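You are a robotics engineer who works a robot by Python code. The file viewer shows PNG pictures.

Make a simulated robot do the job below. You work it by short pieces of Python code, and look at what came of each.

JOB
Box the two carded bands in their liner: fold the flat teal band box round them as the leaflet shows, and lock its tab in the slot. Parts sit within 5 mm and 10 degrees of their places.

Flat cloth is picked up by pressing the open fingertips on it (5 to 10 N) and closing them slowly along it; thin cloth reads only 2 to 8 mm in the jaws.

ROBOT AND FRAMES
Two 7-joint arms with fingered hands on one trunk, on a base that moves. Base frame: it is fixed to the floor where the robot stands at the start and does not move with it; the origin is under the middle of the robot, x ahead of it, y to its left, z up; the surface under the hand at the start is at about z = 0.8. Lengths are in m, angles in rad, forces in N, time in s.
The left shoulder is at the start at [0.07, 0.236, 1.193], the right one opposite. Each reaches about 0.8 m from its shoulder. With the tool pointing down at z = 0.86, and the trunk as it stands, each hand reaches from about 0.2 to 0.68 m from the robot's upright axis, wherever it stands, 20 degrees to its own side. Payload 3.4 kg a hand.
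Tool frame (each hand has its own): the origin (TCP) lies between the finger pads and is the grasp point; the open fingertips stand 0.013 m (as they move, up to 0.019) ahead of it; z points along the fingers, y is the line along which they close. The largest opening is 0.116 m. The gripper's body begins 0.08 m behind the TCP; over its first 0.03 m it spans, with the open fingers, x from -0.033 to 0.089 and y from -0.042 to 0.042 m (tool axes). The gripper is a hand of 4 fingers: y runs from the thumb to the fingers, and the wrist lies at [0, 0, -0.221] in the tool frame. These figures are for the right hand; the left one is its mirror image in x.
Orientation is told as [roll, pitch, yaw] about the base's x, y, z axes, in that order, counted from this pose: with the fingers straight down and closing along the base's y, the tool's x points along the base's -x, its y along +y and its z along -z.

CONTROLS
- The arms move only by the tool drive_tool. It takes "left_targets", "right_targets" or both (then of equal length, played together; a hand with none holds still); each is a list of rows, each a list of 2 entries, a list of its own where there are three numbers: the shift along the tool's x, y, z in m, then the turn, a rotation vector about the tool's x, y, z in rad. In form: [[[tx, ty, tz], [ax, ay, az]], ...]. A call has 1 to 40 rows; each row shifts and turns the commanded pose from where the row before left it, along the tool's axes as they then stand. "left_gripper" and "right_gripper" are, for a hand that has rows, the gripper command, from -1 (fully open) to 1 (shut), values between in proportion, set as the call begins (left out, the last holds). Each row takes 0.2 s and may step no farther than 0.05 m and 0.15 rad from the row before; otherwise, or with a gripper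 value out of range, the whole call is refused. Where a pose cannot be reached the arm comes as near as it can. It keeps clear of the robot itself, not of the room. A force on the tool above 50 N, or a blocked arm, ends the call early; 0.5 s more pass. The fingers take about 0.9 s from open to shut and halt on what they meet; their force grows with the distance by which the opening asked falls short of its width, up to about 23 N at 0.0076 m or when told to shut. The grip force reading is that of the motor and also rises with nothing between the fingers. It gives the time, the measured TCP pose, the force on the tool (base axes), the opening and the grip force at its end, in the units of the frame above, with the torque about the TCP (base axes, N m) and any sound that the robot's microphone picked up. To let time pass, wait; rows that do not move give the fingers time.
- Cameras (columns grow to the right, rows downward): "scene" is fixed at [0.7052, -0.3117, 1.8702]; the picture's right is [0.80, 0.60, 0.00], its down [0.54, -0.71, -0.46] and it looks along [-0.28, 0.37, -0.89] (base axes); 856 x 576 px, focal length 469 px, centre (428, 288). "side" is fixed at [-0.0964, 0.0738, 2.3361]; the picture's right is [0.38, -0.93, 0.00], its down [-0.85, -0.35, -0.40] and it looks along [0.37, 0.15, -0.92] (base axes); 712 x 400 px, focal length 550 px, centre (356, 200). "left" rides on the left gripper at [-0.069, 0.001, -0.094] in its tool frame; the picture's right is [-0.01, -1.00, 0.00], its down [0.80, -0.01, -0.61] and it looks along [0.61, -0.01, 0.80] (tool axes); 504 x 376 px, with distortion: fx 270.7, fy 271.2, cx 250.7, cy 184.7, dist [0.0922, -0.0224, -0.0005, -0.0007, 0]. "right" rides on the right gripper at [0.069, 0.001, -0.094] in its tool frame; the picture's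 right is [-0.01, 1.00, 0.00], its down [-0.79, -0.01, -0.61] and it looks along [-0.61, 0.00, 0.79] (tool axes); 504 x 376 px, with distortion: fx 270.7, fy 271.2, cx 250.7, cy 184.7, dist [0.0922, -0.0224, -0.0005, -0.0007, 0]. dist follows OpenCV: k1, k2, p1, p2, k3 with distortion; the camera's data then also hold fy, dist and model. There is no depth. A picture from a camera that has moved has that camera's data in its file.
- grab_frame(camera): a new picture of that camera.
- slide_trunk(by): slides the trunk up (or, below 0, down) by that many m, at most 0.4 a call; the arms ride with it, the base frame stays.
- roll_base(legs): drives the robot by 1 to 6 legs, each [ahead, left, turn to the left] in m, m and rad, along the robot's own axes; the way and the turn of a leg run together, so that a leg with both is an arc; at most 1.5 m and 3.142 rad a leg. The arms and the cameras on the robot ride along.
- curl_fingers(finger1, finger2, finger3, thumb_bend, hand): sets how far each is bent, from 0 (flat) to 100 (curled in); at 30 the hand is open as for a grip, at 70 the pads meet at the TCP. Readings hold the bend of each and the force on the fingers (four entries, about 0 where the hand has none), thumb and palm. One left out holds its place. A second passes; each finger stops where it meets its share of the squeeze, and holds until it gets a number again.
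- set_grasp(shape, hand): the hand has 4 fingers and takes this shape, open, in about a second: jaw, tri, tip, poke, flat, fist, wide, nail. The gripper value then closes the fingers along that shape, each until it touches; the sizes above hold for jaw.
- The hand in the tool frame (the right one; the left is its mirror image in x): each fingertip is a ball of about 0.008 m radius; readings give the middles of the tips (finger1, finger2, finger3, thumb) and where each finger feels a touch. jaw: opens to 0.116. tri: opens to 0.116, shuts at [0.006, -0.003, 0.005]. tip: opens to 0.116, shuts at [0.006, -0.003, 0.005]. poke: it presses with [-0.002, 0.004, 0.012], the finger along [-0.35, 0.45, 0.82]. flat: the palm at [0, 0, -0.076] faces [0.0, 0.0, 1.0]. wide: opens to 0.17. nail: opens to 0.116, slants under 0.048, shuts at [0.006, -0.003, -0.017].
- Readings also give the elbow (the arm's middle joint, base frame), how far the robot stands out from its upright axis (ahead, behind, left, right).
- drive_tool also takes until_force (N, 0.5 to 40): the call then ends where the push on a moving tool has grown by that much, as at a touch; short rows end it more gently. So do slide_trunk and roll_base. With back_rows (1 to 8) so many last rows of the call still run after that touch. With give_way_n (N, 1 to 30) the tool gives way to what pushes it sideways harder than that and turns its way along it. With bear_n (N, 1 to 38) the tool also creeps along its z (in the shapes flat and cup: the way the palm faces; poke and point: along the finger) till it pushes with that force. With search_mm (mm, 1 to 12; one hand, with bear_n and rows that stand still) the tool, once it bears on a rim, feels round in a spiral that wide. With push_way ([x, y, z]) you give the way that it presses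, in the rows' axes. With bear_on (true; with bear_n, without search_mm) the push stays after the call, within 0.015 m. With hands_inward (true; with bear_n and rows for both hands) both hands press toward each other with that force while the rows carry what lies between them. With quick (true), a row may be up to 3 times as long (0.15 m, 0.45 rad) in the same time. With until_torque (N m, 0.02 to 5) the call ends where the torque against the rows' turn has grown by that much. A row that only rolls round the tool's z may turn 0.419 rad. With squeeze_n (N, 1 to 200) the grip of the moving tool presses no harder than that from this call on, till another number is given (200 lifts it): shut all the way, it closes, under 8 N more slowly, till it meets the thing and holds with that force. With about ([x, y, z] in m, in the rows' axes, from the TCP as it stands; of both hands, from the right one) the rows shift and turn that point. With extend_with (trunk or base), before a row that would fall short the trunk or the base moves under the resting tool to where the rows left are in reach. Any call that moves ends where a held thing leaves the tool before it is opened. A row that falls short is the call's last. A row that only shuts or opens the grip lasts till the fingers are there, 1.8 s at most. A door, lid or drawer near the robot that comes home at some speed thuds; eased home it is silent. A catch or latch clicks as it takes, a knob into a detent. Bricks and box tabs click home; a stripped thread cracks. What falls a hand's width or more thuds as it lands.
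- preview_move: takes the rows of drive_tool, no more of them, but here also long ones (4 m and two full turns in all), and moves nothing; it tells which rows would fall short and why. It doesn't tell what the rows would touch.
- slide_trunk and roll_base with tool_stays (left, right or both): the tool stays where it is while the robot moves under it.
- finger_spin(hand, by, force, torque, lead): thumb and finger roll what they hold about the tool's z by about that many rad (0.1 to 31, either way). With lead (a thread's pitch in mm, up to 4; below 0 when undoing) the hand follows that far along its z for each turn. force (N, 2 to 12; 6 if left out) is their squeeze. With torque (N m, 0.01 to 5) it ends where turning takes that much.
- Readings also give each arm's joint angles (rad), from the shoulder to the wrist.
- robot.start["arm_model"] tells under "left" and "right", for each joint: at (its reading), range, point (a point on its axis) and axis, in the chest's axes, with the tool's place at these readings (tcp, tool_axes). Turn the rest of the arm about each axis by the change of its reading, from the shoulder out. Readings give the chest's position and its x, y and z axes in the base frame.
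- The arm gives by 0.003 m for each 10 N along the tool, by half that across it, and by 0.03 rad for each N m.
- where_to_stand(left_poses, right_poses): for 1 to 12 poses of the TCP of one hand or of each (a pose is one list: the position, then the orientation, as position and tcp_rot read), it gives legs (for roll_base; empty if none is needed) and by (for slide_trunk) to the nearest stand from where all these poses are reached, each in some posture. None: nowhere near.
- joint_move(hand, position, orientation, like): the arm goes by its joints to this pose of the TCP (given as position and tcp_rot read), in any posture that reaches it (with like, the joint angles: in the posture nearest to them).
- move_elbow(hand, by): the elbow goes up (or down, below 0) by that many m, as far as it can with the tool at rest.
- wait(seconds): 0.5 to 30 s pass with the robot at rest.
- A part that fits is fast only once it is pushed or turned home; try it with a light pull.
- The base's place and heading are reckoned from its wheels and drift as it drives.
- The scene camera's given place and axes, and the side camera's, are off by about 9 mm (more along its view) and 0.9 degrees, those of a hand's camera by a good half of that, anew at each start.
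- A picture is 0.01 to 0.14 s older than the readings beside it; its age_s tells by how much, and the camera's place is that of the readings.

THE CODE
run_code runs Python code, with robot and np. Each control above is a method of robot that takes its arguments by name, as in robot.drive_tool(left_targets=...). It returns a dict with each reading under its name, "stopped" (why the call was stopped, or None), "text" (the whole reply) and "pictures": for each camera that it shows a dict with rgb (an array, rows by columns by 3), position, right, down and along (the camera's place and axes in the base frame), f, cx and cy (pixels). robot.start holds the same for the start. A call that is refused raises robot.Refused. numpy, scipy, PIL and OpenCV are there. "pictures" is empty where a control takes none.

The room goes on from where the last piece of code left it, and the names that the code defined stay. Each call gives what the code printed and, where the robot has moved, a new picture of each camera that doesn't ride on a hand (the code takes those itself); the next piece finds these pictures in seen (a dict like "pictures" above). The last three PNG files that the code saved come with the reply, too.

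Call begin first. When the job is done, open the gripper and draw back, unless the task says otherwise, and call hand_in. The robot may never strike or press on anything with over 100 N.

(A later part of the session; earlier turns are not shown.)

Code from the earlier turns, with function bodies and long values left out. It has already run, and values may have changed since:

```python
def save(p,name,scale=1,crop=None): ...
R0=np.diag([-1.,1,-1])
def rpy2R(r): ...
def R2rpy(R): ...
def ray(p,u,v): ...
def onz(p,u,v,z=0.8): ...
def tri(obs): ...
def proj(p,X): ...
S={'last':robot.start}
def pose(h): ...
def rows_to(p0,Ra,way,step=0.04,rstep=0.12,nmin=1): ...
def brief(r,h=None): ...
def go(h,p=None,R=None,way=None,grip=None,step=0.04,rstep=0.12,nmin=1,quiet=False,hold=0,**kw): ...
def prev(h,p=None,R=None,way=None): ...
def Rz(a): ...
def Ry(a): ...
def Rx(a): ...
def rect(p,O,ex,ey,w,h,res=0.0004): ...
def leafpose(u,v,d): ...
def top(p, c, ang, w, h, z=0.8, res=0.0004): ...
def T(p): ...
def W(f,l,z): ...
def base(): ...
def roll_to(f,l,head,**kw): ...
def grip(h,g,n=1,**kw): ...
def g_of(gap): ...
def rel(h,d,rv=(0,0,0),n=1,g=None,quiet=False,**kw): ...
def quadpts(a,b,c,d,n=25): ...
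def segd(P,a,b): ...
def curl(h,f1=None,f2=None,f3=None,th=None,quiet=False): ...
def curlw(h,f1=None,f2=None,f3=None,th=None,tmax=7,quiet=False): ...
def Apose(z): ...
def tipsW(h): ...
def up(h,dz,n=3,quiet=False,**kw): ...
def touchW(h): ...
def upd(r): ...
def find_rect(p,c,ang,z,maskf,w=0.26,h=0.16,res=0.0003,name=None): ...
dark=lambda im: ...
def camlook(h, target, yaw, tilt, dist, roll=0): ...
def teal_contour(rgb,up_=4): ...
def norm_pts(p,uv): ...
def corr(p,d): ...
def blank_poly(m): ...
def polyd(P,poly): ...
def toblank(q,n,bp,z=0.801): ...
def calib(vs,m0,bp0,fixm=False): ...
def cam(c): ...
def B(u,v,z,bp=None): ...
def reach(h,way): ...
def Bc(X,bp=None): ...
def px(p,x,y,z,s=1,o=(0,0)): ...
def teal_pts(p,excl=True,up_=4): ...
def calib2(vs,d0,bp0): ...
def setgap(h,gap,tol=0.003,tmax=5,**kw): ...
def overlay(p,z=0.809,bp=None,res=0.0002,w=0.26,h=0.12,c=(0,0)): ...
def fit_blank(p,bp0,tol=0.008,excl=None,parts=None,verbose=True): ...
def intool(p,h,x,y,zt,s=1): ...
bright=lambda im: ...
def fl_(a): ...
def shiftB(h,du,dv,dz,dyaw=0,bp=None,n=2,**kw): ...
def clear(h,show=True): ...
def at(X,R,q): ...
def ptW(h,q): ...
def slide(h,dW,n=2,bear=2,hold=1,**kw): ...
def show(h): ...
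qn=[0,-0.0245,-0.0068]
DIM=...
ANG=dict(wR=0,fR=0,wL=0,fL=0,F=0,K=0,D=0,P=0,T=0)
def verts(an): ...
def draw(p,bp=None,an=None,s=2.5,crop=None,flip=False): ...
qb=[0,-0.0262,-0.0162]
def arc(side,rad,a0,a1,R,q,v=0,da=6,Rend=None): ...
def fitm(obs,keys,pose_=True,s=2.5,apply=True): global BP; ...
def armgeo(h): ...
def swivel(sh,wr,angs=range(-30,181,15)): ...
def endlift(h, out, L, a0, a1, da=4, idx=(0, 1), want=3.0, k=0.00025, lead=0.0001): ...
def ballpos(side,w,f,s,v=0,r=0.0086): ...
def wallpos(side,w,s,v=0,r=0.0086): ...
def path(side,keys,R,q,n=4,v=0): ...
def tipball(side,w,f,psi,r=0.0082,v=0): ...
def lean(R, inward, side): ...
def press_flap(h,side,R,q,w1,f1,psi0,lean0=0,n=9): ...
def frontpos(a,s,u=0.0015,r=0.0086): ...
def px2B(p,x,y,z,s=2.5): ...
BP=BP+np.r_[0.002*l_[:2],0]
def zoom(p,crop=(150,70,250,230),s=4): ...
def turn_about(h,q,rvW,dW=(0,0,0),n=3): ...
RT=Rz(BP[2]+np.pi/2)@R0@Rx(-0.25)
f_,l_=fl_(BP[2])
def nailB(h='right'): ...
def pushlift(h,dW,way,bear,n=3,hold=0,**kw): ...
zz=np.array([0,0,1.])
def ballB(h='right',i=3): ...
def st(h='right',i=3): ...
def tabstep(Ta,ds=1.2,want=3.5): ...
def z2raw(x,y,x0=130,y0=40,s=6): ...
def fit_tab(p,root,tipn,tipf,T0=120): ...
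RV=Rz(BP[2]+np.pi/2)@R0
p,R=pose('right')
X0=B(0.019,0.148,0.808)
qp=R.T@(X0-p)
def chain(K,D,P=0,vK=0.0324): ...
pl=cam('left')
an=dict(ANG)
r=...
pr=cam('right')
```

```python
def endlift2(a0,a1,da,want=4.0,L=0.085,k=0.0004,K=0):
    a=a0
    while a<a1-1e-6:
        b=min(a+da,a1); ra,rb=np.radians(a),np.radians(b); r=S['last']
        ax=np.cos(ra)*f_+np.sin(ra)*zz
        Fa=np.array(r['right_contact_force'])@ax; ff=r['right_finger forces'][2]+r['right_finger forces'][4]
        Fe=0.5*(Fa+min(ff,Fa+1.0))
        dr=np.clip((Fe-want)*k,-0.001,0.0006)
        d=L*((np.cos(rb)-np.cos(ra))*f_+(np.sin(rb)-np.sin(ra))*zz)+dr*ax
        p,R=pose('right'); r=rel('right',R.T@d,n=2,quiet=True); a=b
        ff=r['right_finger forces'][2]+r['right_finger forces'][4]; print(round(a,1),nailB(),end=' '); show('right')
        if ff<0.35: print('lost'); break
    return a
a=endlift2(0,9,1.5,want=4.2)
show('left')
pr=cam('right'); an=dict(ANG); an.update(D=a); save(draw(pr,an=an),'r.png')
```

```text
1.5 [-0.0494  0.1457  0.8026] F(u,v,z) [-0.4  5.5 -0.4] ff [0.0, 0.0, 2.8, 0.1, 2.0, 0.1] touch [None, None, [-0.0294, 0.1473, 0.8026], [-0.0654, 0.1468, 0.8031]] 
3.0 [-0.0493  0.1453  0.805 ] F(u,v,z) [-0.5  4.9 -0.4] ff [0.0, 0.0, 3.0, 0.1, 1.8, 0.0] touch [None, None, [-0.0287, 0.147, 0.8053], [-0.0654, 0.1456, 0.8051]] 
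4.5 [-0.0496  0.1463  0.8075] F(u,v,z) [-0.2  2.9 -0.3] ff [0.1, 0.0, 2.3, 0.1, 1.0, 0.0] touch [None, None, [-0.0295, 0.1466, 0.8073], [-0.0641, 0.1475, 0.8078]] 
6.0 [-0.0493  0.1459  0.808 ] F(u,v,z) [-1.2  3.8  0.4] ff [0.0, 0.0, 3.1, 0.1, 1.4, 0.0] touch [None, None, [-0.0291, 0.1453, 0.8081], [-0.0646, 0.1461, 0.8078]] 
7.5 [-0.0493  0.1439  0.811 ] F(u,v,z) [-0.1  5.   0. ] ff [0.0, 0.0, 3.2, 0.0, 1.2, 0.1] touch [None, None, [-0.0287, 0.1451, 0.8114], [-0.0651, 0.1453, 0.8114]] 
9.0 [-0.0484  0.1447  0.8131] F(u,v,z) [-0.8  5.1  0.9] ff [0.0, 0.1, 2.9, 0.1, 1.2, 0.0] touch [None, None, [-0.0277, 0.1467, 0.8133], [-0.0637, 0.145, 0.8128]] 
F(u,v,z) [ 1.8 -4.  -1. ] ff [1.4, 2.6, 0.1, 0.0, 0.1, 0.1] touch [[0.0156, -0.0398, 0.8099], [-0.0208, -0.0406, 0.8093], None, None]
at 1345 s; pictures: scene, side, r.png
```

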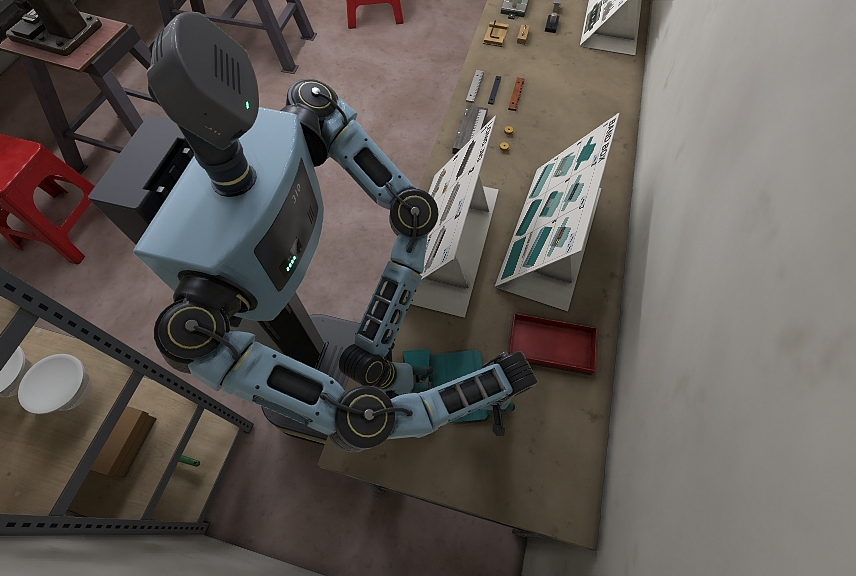

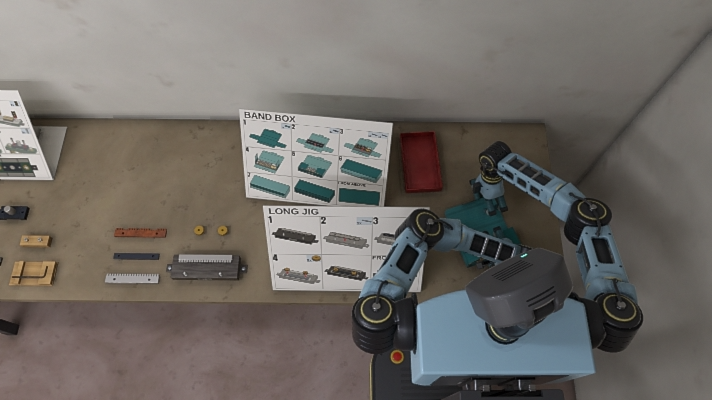

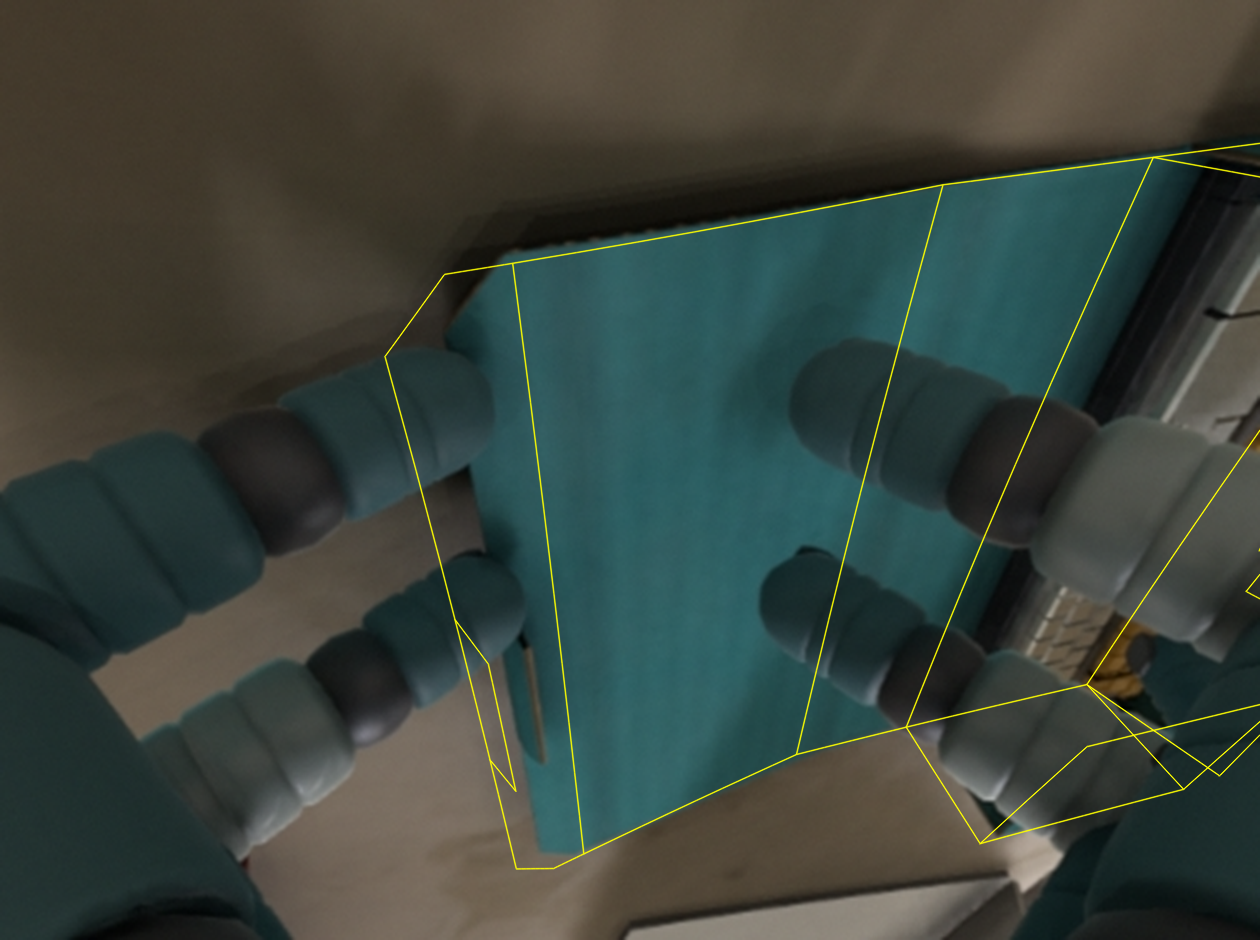

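```python
a=endlift2(9,30,2.1,want=3.8)
show('left')
pr=cam('right'); pl=cam('left'); bp=BP.copy(); bp[:2]-=0.006*f_[:2]; an=dict(ANG); an.update(D=a,F=90); save(draw(pr,bp,an),'r.png'); save(draw(pl,bp,an),'l.png')
```

```text
11.1 [-0.0505  0.1445  0.8166] F(u,v,z) [-1.3  4.   0.6] ff [0.0, 0.0, 2.4, 0.1, 1.5, 0.0] touch [None, None, [-0.0295, 0.1468, 0.8167], [-0.0678, 0.145, 0.8165]] 
13.2 [-0.0493  0.1423  0.8201] F(u,v,z) [-0.3  3.4  0.7] ff [0.0, 0.0, 3.0, 0.1, 0.7, 0.0] touch [None, None, [-0.0291, 0.1434, 0.8198], [-0.0637, 0.1431, 0.8204]] 
15.3 [-0.0486  0.1436  0.8218] F(u,v,z) [-0.1  3.6  0.1] ff [0.2, 0.0, 3.0, 0.0, 0.5, 0.0] touch [None, None, [-0.0285, 0.1444, 0.822], [-0.0627, 0.1442, 0.8219]] 
17.4 [-0.0489  0.1429  0.8261] F(u,v,z) [-0.3  4.3  1.7] ff [0.0, 0.1, 3.6, 0.0, 1.0, 0.0] touch [None, None, [-0.0293, 0.1447, 0.8258], [-0.0638, 0.1429, 0.8265]] 
19.5 [-0.0485  0.1416  0.8287] F(u,v,z) [-0.4  3.9  0.7] ff [0.0, 0.0, 3.1, 0.0, 0.7, 0.0] touch [None, None, [-0.0282, 0.143, 0.8291], [-0.0634, 0.1422, 0.8283]] 
21.6 [-0.0499  0.1402  0.8321] F(u,v,z) [-0.   4.5  1.6] ff [0.1, 0.0, 5.1, 0.0, 0.2, 0.1] touch [None, None, [-0.0296, 0.1413, 0.8318], None] 
23.7 [-0.0504  0.1408  0.8337] F(u,v,z) [-1.2  3.5  0.5] ff [0.0, 0.1, 3.7, 0.0, 0.2, 0.0] touch [None, None, [-0.0303, 0.1413, 0.834], None] 
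25.8 [-0.0501  0.1383  0.838 ] F(u,v,z) [-0.4  3.6  0.5] ff [0.1, 0.0, 3.4, 0.0, 1.0, 0.0] touch [None, None, [-0.0296, 0.1405, 0.8371], [-0.0661, 0.1391, 0.8363]] 
27.9 [-0.0477  0.1368  0.8422] F(u,v,z) [-0.7  5.6  1.8] ff [0.0, 0.1, 3.4, 0.0, 0.7, 0.1] touch [None, None, [-0.0271, 0.1384, 0.8419], [-0.0629, 0.1377, 0.841]] 
30 [-0.0501  0.1351  0.8445] F(u,v,z) [-0.8  4.2  1. ] ff [0.0, 0.0, 3.5, 0.0, 0.3, 0.0] touch [None, None, [-0.03, 0.1369, 0.8424], [-0.0633, 0.135, 0.845]] 
F(u,v,z) [ 0.7 -4.5 -0.9] ff [1.2, 2.6, 0.0, 0.1, 0.1, 0.0] touch [[0.0149, -0.038, 0.8093], [-0.0214, -0.039, 0.8091], None, None]
at 1353 s; pictures: scene, side, r.png, l.png
```

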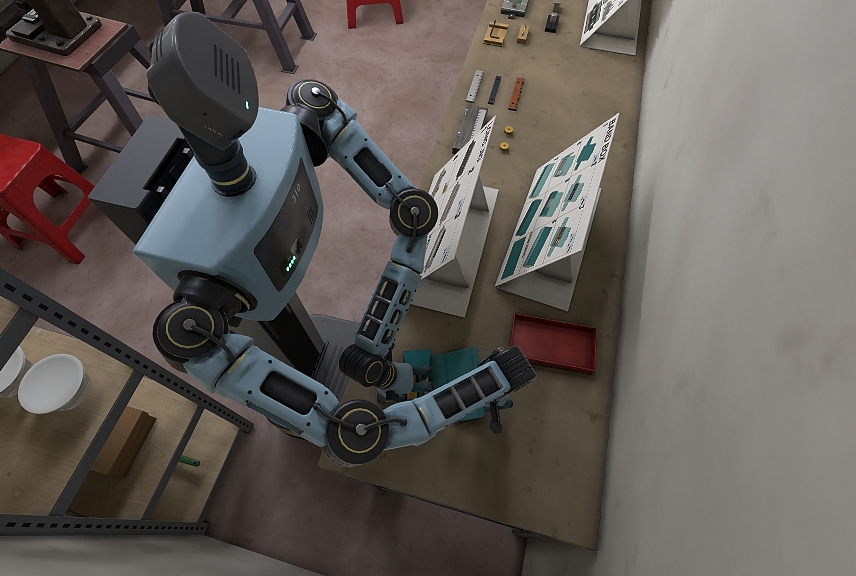

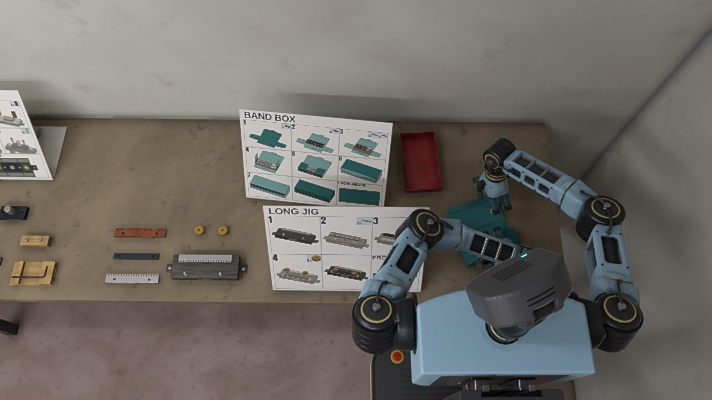

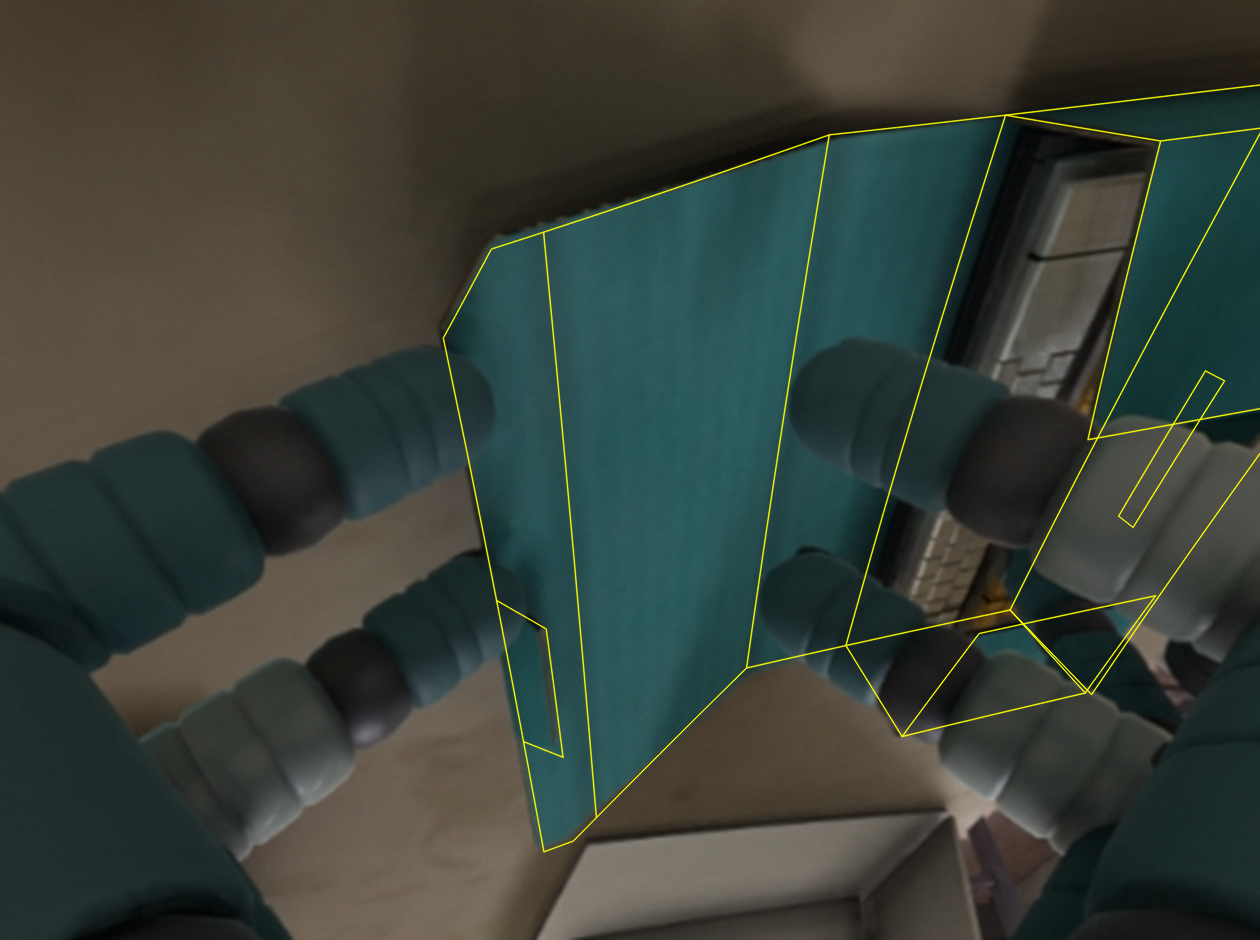

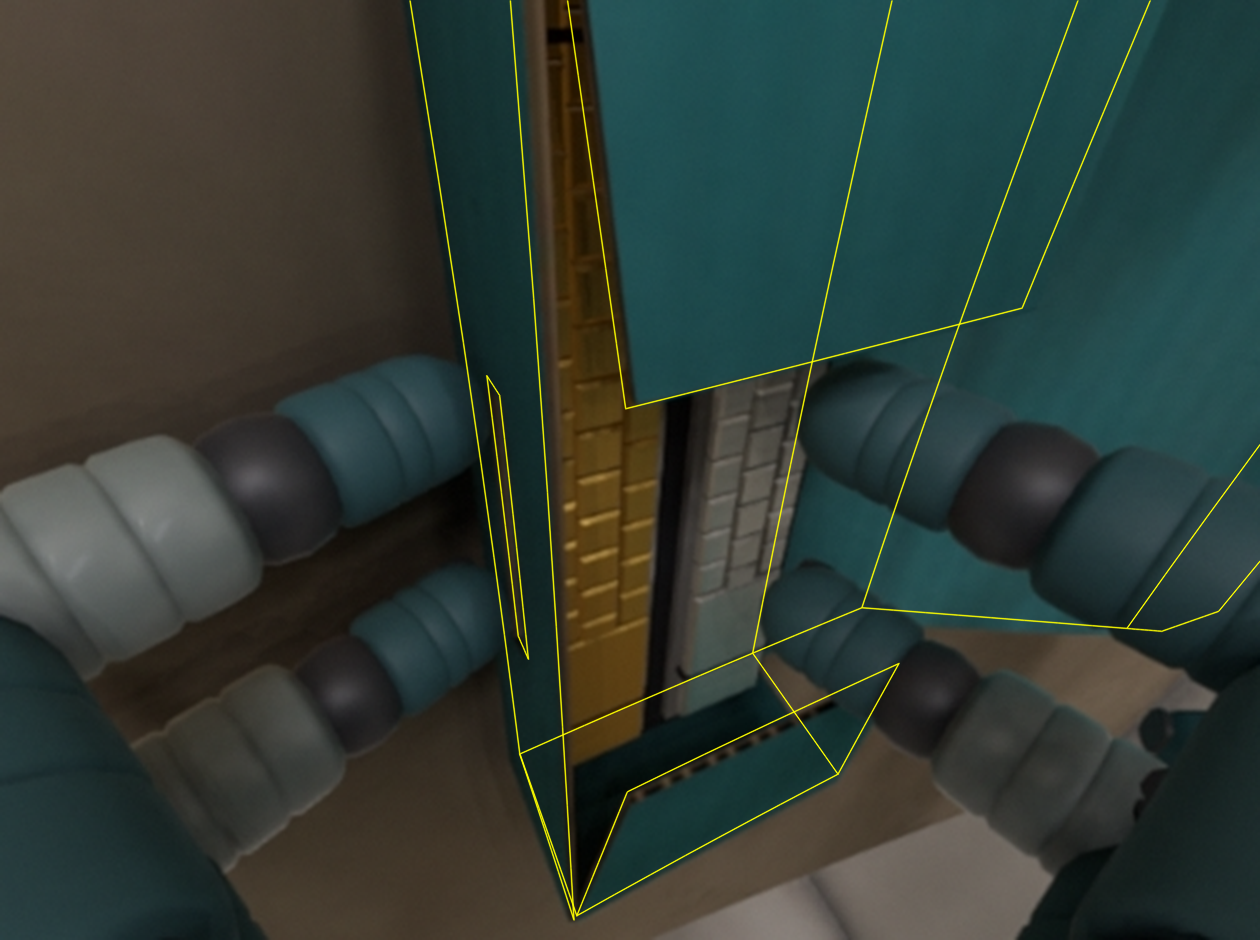

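```python
a=endlift2(30,57,3,want=3.3)
show('left'); print(Bc(tipsW('right')).round(4))
pr=cam('right'); pl=cam('left'); bp=BP.copy(); bp[:2]-=0.004*f_[:2]; an=dict(ANG); an.update(D=a,F=85); save(draw(pr,bp,an),'r.png'); save(draw(pl,bp,an),'l.png')
```

```text
33 [-0.0493  0.1341  0.8474] F(u,v,z) [-1.1  3.4  0.6] ff [0.0, 0.1, 3.6, 0.0, 0.0, 0.1] touch [None, None, [-0.0286, 0.136, 0.8466], None] 
36 [-0.0493  0.1314  0.8517] F(u,v,z) [-0.1  4.1  2.1] ff [0.1, 0.0, 3.2, 0.1, 0.1, 0.0] touch [None, None, [-0.029, 0.1325, 0.8522], None] 
39 [-0.0487  0.1274  0.8557] F(u,v,z) [-0.   2.   0.8] ff [0.1, 0.0, 2.5, 0.0, 0.1, 0.1] touch [None, None, [-0.0289, 0.1274, 0.8551], None] 
42 [-0.0496  0.1264  0.8584] F(u,v,z) [0.1 2.8 0.8] ff [0.0, 0.0, 2.5, 0.0, 0.0, 0.0] touch [None, None, [-0.0295, 0.1276, 0.8572], None] 
45 [-0.0495  0.1211  0.8614] F(u,v,z) [-0.8  1.4  0.3] ff [0.0, 0.1, 2.1, 0.0, 0.0, 0.1] touch [None, None, [-0.0296, 0.1227, 0.86], None] 
48 [-0.0493  0.1173  0.8639] F(u,v,z) [-1.2  1.4  2.5] ff [0.0, 0.0, 2.4, 0.0, 0.1, 0.0] touch [None, None, [-0.0307, 0.1181, 0.8632], None] 
51 [-0.0481  0.1141  0.8678] F(u,v,z) [0.5 1.7 1.6] ff [0.0, 0.0, 2.2, 0.0, 0.1, 0.0] touch [None, None, [-0.0277, 0.1154, 0.8666], None] 
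54 [-0.049   0.1102  0.8703] F(u,v,z) [-0.6  2.9  3.3] ff [0.0, 0.1, 3.8, 0.1, 0.0, 0.0] touch [None, None, [-0.029, 0.111, 0.8706], None] 
57 [-0.0506  0.1073  0.8723] F(u,v,z) [-0.7  1.8  2.6] ff [0.1, 0.0, 3.3, 0.0, 0.0, 0.0] touch [None, None, [-0.0308, 0.1088, 0.8717], None] 
F(u,v,z) [ 0.5 -1.9 -0.3] ff [0.5, 1.7, 0.0, 0.0, 0.0, 0.0] touch [[0.015, -0.0389, 0.8093], [-0.0215, -0.0398, 0.8107], None, None] 
[[-0.0686  0.0609  0.8937]
 [-0.0324  0.0609  0.8934]
 [-0.032   0.1129  0.8807]
 [-0.0692  0.1111  0.8806]]
at 1361 s; pictures: scene, side, r.png, l.png
```

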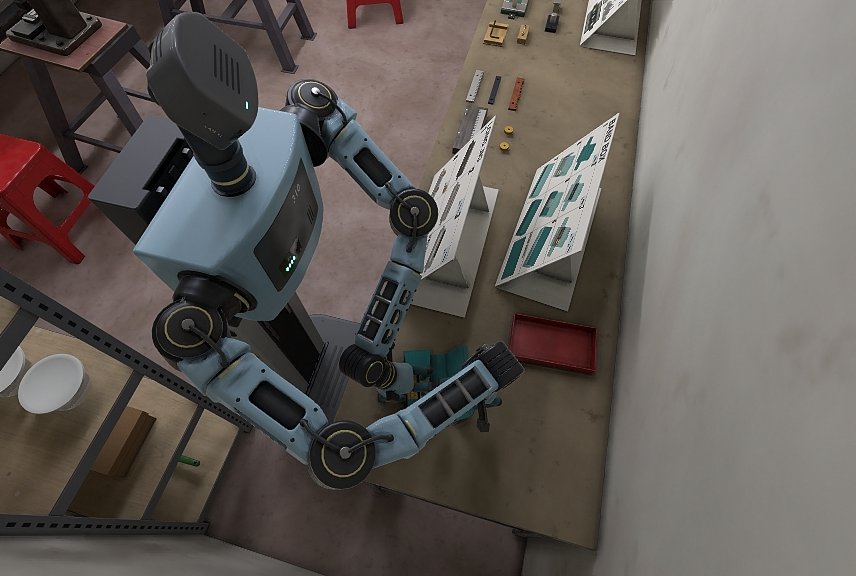

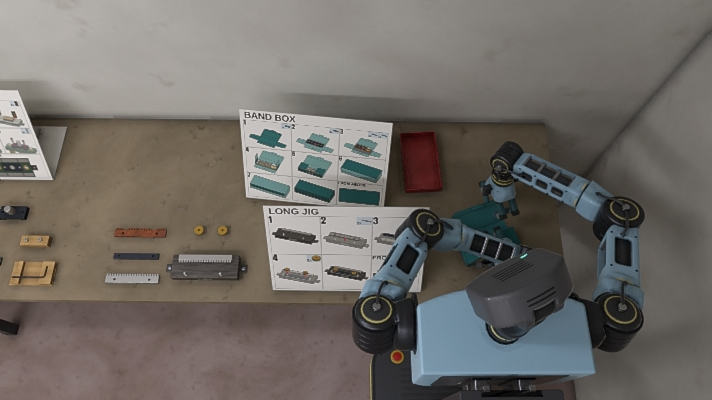

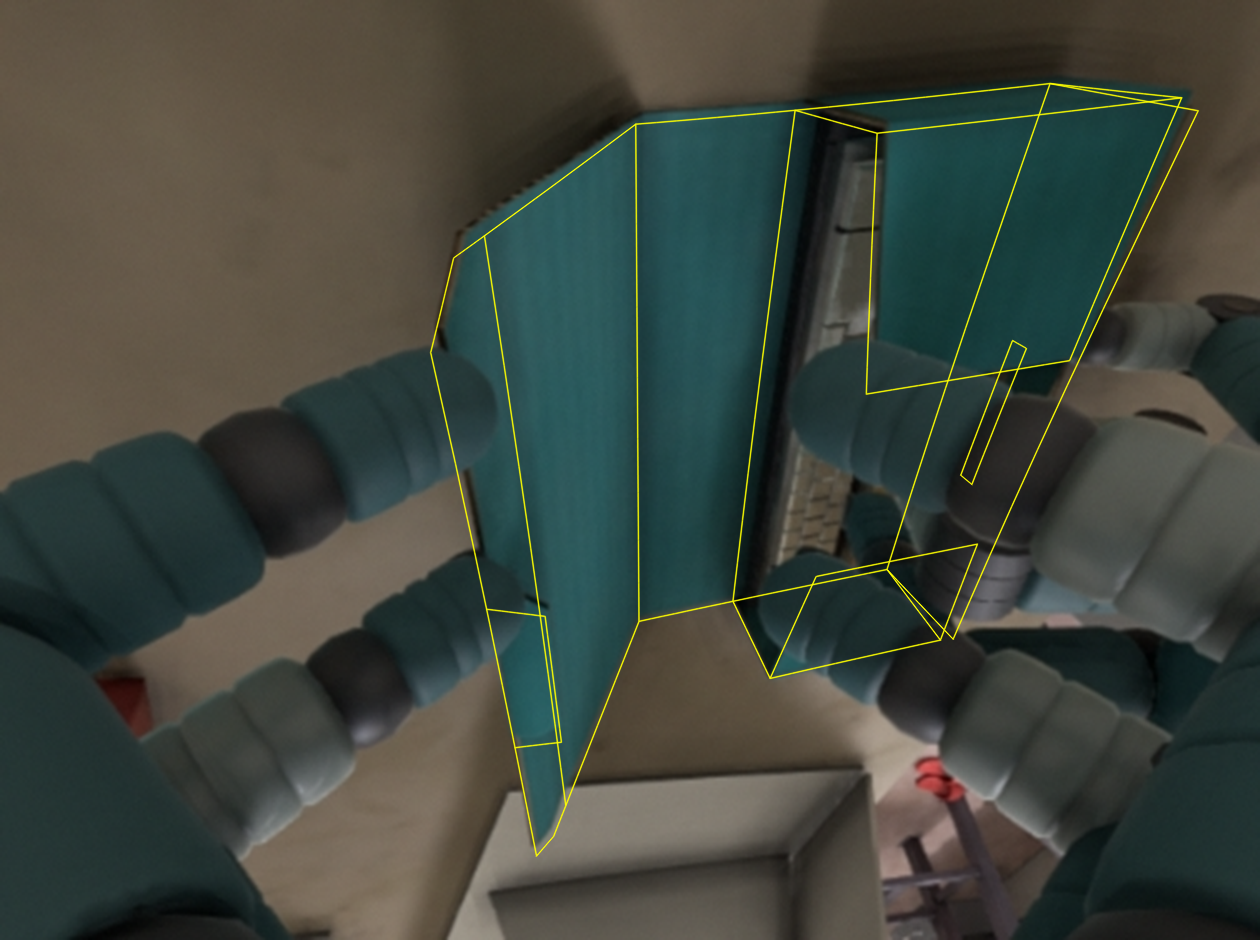

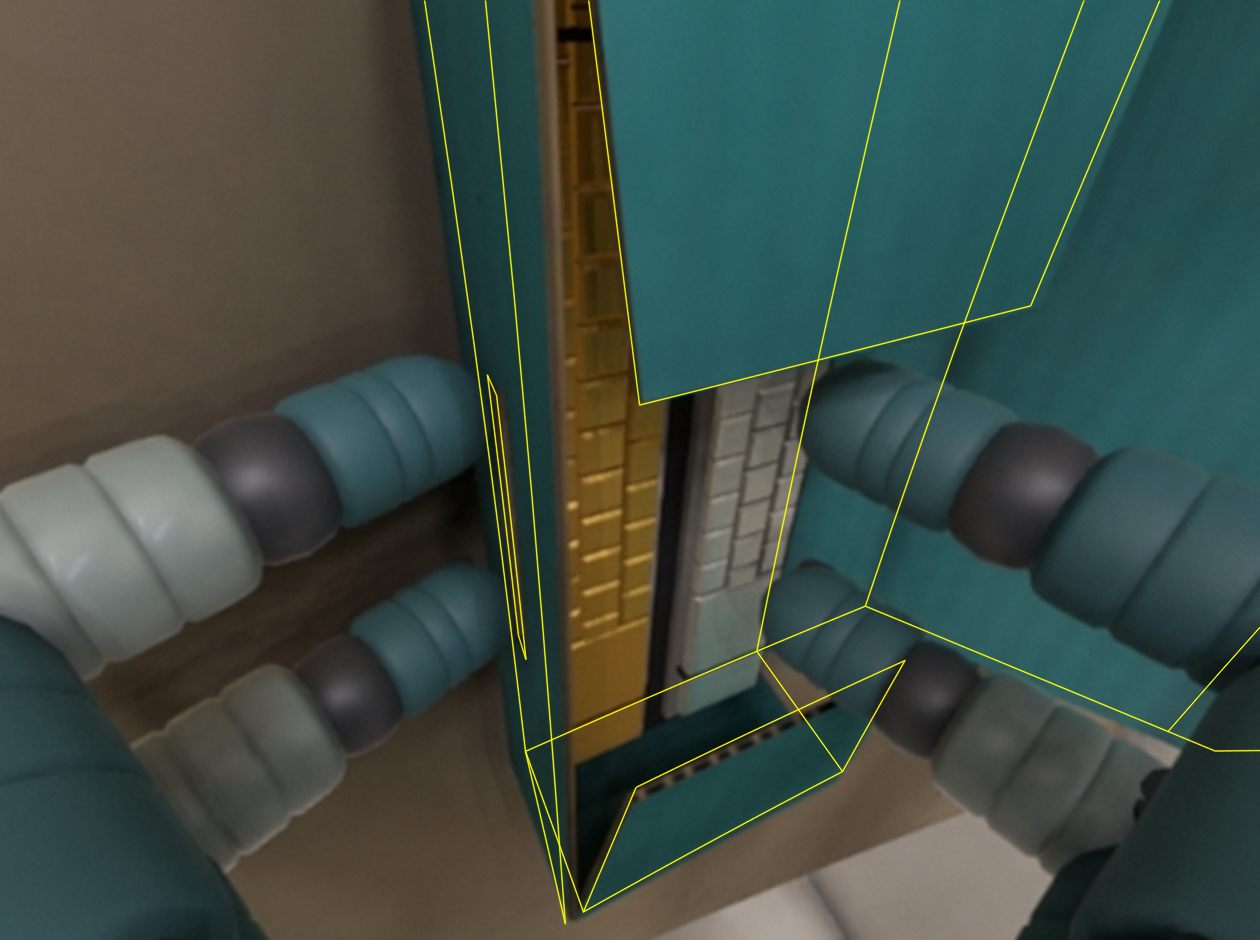

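```python
def meanF(h,sec=3):
    r=upd(robot.wait(seconds=sec)); F=np.array(r[h+'_mean force']); out=np.array([F@l_,F@f_,F[2]])
    o='left' if h=='right' else 'right'; G=np.array(r[o+'_mean force'])
    print('t',r['t'],h,out.round(2),r[h+'_finger forces'],o,np.round([G@l_,G@f_,G[2]],2),r[o+'_finger forces']); return out
for i in range(3): meanF('right',4)
```

```text
t 1365.0 right [-0.61  2.09  2.61] [0.0, 0.0, 3.9, 0.1, 0.0, 0.0] left [ 0.2  -2.43 -0.11] [0.4, 1.8, 0.0, 0.0, 0.0, 0.1]
t 1369.0 right [-0.39  2.07  2.53] [0.0, 0.0, 3.2, 0.0, 0.1, 0.0] left [ 0.27 -2.17 -0.21] [0.5, 1.7, 0.1, 0.1, 0.0, 0.1]
t 1373.0 right [-0.5   2.03  2.71] [0.0, 0.1, 3.5, 0.1, 0.0, 0.1] left [ 0.09 -2.19 -0.33] [0.3, 1.8, 0.1, 0.0, 0.0, 0.0]
at 1373 s; pictures: scene, side
```

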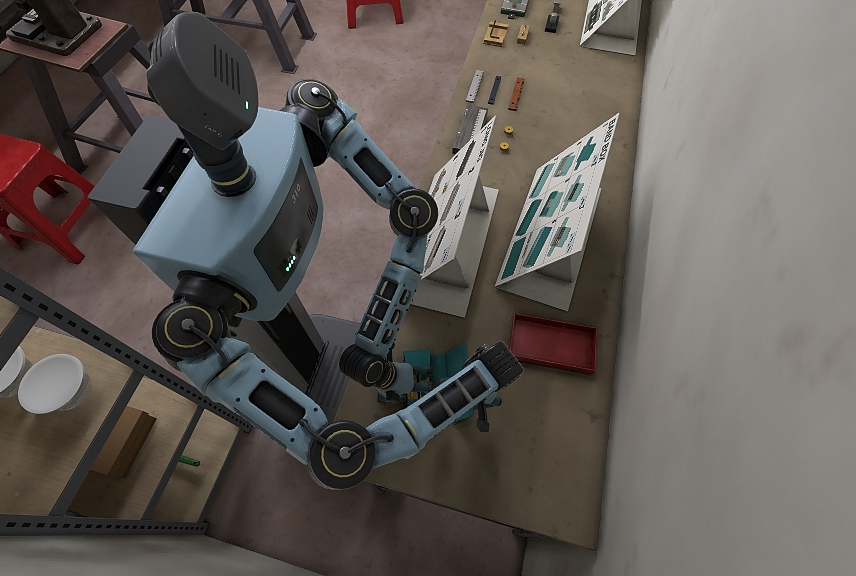

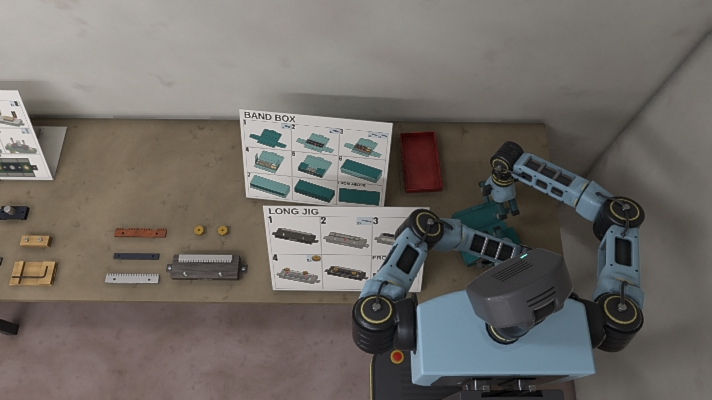

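```python
r=shiftB('right',0,0.040,0.0,n=8); st()
r=shiftB('left',0,-0.008,0.001,n=3); show('left')
r=shiftB('left',0,-0.004,0.035,n=5); show('left')
r=shiftB('left',0,-0.03,0.04,n=3); show('left'); clear('left')
pr=cam('right'); pl=cam('left'); an=dict(ANG); an.update(D=44); save(draw(pr,an=an),'r.png'); save(draw(pl,an=an),'l.png')
```

```text
[-0.0682  0.151   0.881 ] F(u,v,z) [-0.2 -0.1  1.4] ff [0.1, 0.0, 0.0, 0.0, 0.1, 0.0] touch None 
F(u,v,z) [ 0.  -0.6  0.1] ff [0.0, 0.0, 0.0, 0.0, 0.0, 0.0] touch None 
F(u,v,z) [-0.4 -0.2  0. ] ff [0.0, 0.0, 0.0, 0.1, 0.0, 0.0] touch None 
F(u,v,z) [ 0.2  0.4 -0.2] ff [0.1, 0.1, 0.0, 0.0, 0.0, 0.0] touch None 
left clear {'jig': (0.053, 'elbow'), 'bb': (0.268, 'elbow'), 'wallR': (0.36, 'wrist'), 'wallB': (0.425, 'elbow')} elbow [ 0.379 -0.053  1.159] tcp [ 0.398 -0.306  0.884]
at 1378 s; pictures: scene, side, r.png, l.png
```

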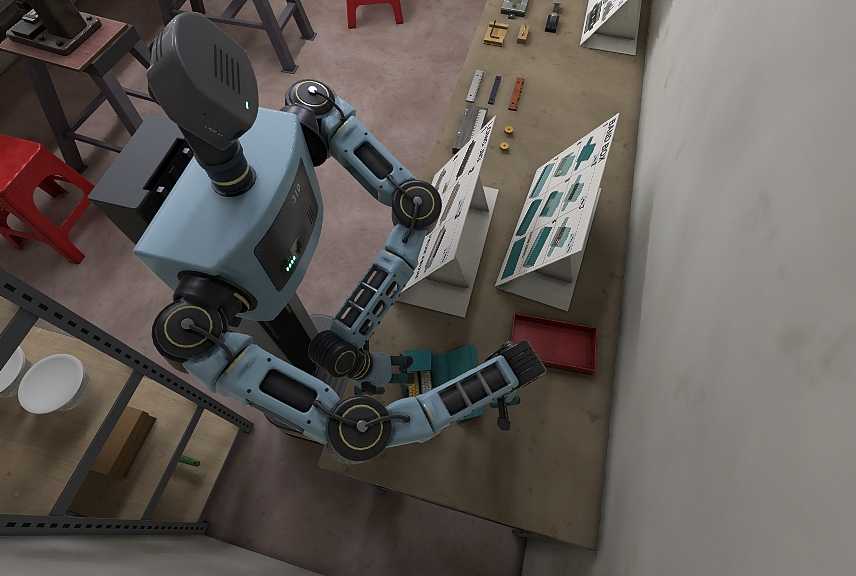

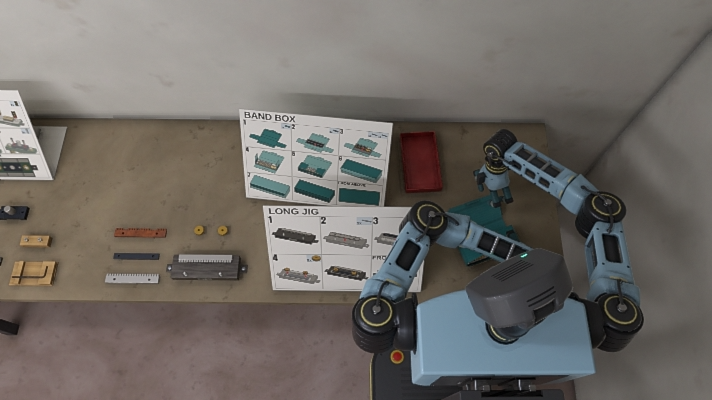

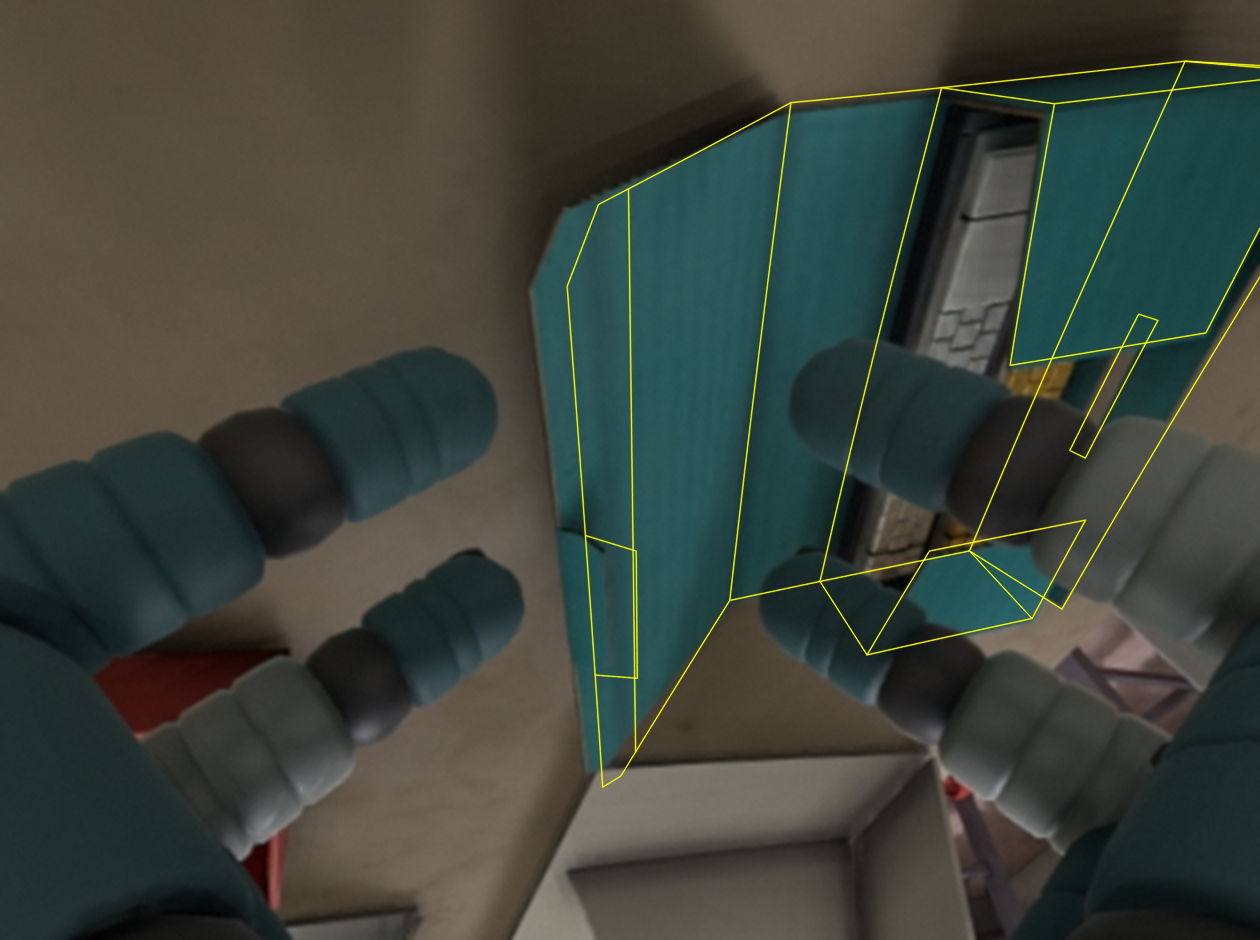

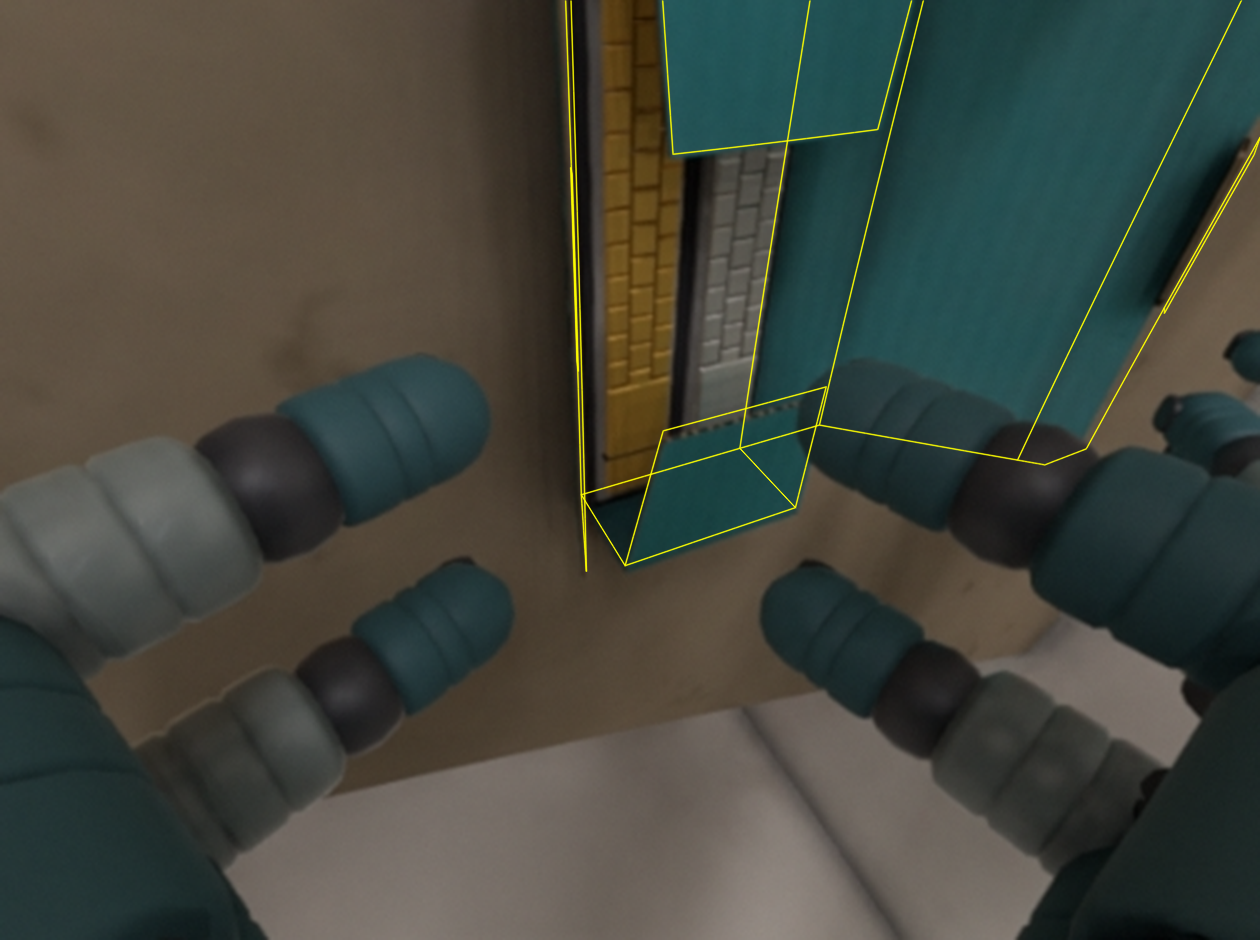

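```python
ANG['D']=40
fitm([(pr,{'KR':(790,108),'chR':(563,212),'PR':(530,292),'PL':(588,772),'KL':(728,600),'cRb':(940,95),'wRb':(1043,115),'wLb':(865,655)}),(pl,{'wRf':(627,570),'wRb':(796,512),'tLf':(673,157),'tLb':(880,130),'FR':(584,572)})],['D','P'])
f_,l_=fl_(BP[2]); RV=Rz(BP[2]+np.pi/2)@R0; RT=RV@Rx(-0.25)
Rp=Rz(BP[2]+np.pi/2+0.45)@R0
print(reach('left',[(B(0.08,-0.17,0.95),Rp)]))
go('left',way=[(B(0.04,-0.12,0.93),Rz(BP[2]+np.pi/2+0.2)@R0@Rx(0.2))],quiet=True); clear('left')
r=upd(robot.move_elbow(hand='left',by=0.08)); clear('left')
pl=cam('left'); save(draw(pl),'l.png')
```

```text
pose [ 0.5229 -0.0988  0.7257] shift [ 0.0004 -0.0001] 0.0114 {'D': 39.9, 'P': -0.6} res {'KR': [-1.6, 0.3], 'PL': [-0.2, 2.0], 'wRb': [0.6, -2.9], 'wLb': [1.5, 0.1], 'wRf': [0.1, -2.3], 'tLb': [-1.3, -1.7], 'FR': [1.9, -0.7]}
True
left clear {'jig': (0.039, 'elbow'), 'bb': (0.251, 'elbow'), 'wallR': (0.387, 'wrist'), 'wallB': (0.416, 'elbow')} elbow [ 0.388 -0.024  1.15 ] tcp [ 0.321 -0.288  0.931]
left clear {'jig': (0.097, 'elbow'), 'bb': (0.282, 'elbow'), 'wallR': (0.386, 'wrist'), 'wallB': (0.41, 'elbow')} elbow [ 0.394 -0.041  1.224] tcp [ 0.32  -0.288  0.931]
at 1381 s; pictures: scene, side, l.png
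```

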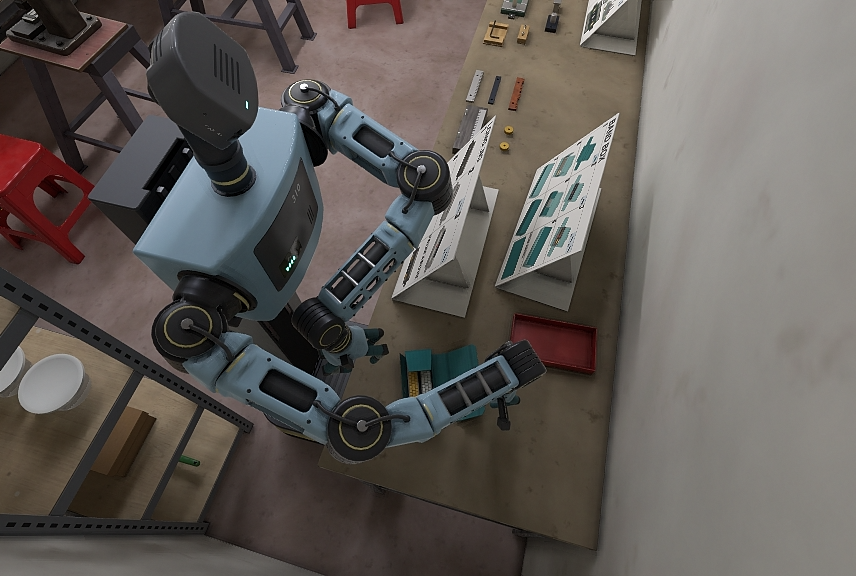

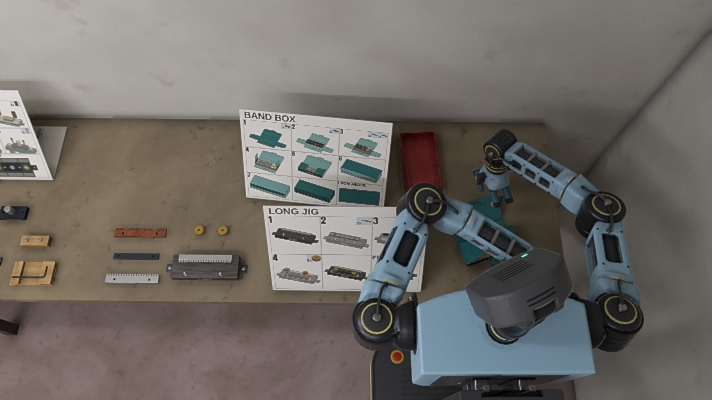

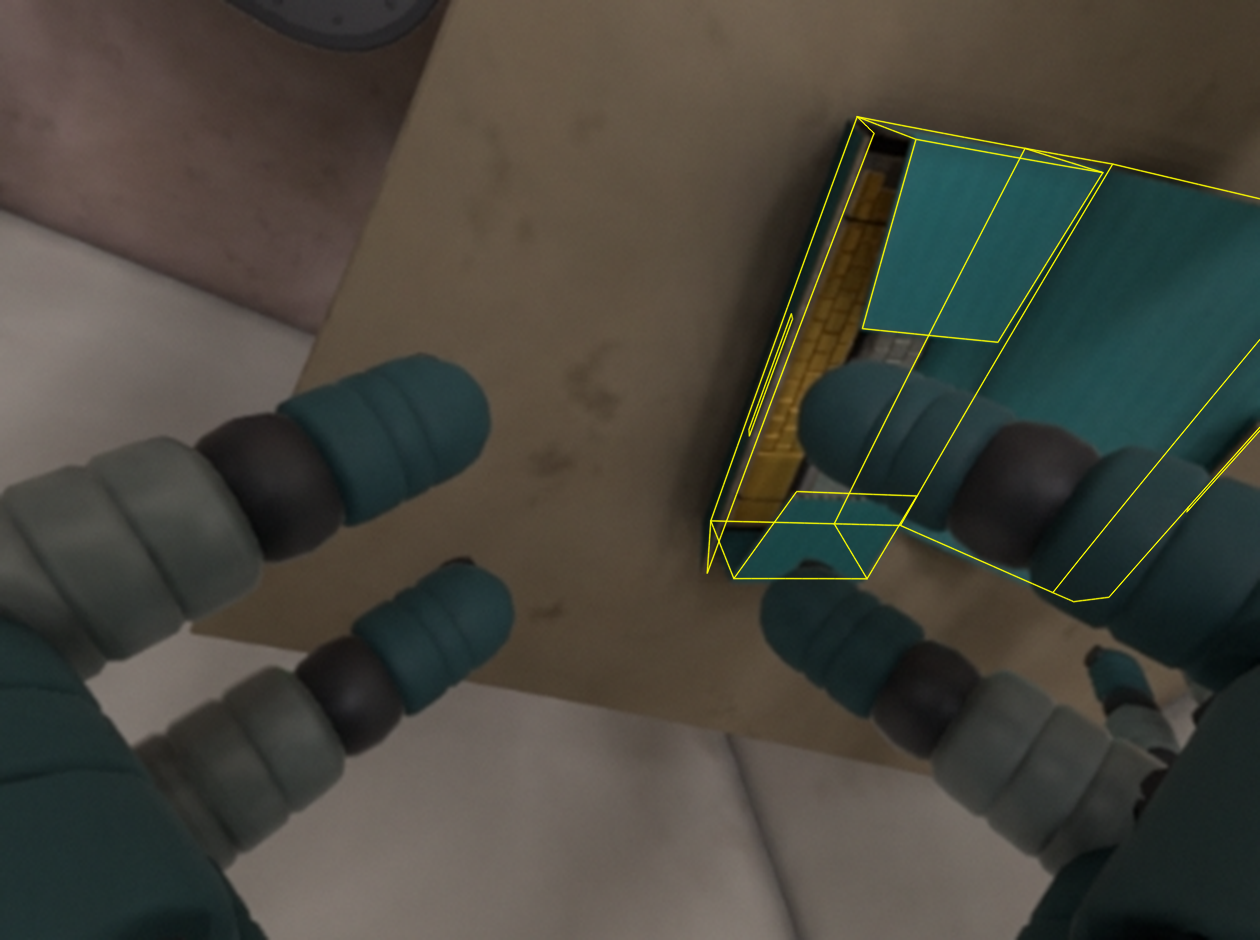

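```python
go('left',way=[(B(0.08,-0.17,0.95),Rp)],quiet=True); r=upd(robot.set_grasp(shape='jaw',hand='left')); clear('left')
def lidball(K,D,s,off=0.0086):
    Dp=chain(K,D)[0]; t=np.radians(K+D); return Dp+s*np.array([np.cos(t),np.sin(t)])+off*np.array([np.sin(t),-np.cos(t)])
X=lidball(0,40,0.077); print(X)
way=[(at(B(0,0.152,0.885),RT,qb),RT),(at(B(0,0.152,0.843),RT,qb),RT),(at(B(0,X[0]+0.004,X[1]),RT,qb),RT)]
print(reach('right',way+[(at(B(0,*lidball(*k)),RT,qb),RT) for k in [(20,57,0.076),(45,63,0.070),(75,68,0.062),(90,85,0.058)]]))
go('right',way=way,step=0.012,quiet=True); st()
pr=cam('right'); pl=cam('left'); save(draw(pr),'r.png'); save(draw(pl),'l.png')
```

```text
left clear {'jig': (0.083, 'elbow'), 'bb': (0.263, 'elbow'), 'wallR': (0.419, 'f1'), 'wallB': (0.398, 'elbow')} elbow [ 0.406 -0.003  1.214] tcp [ 0.261 -0.269  0.95 ]
[0.132  0.8437]
True
[-0.0176  0.134   0.8424] F(u,v,z) [ 0.6 -0.  -0.7] ff [0.0, 0.1, 0.0, 0.1, 0.0, 0.0] touch None
at 1386 s; pictures: scene, side, r.png, l.png
```

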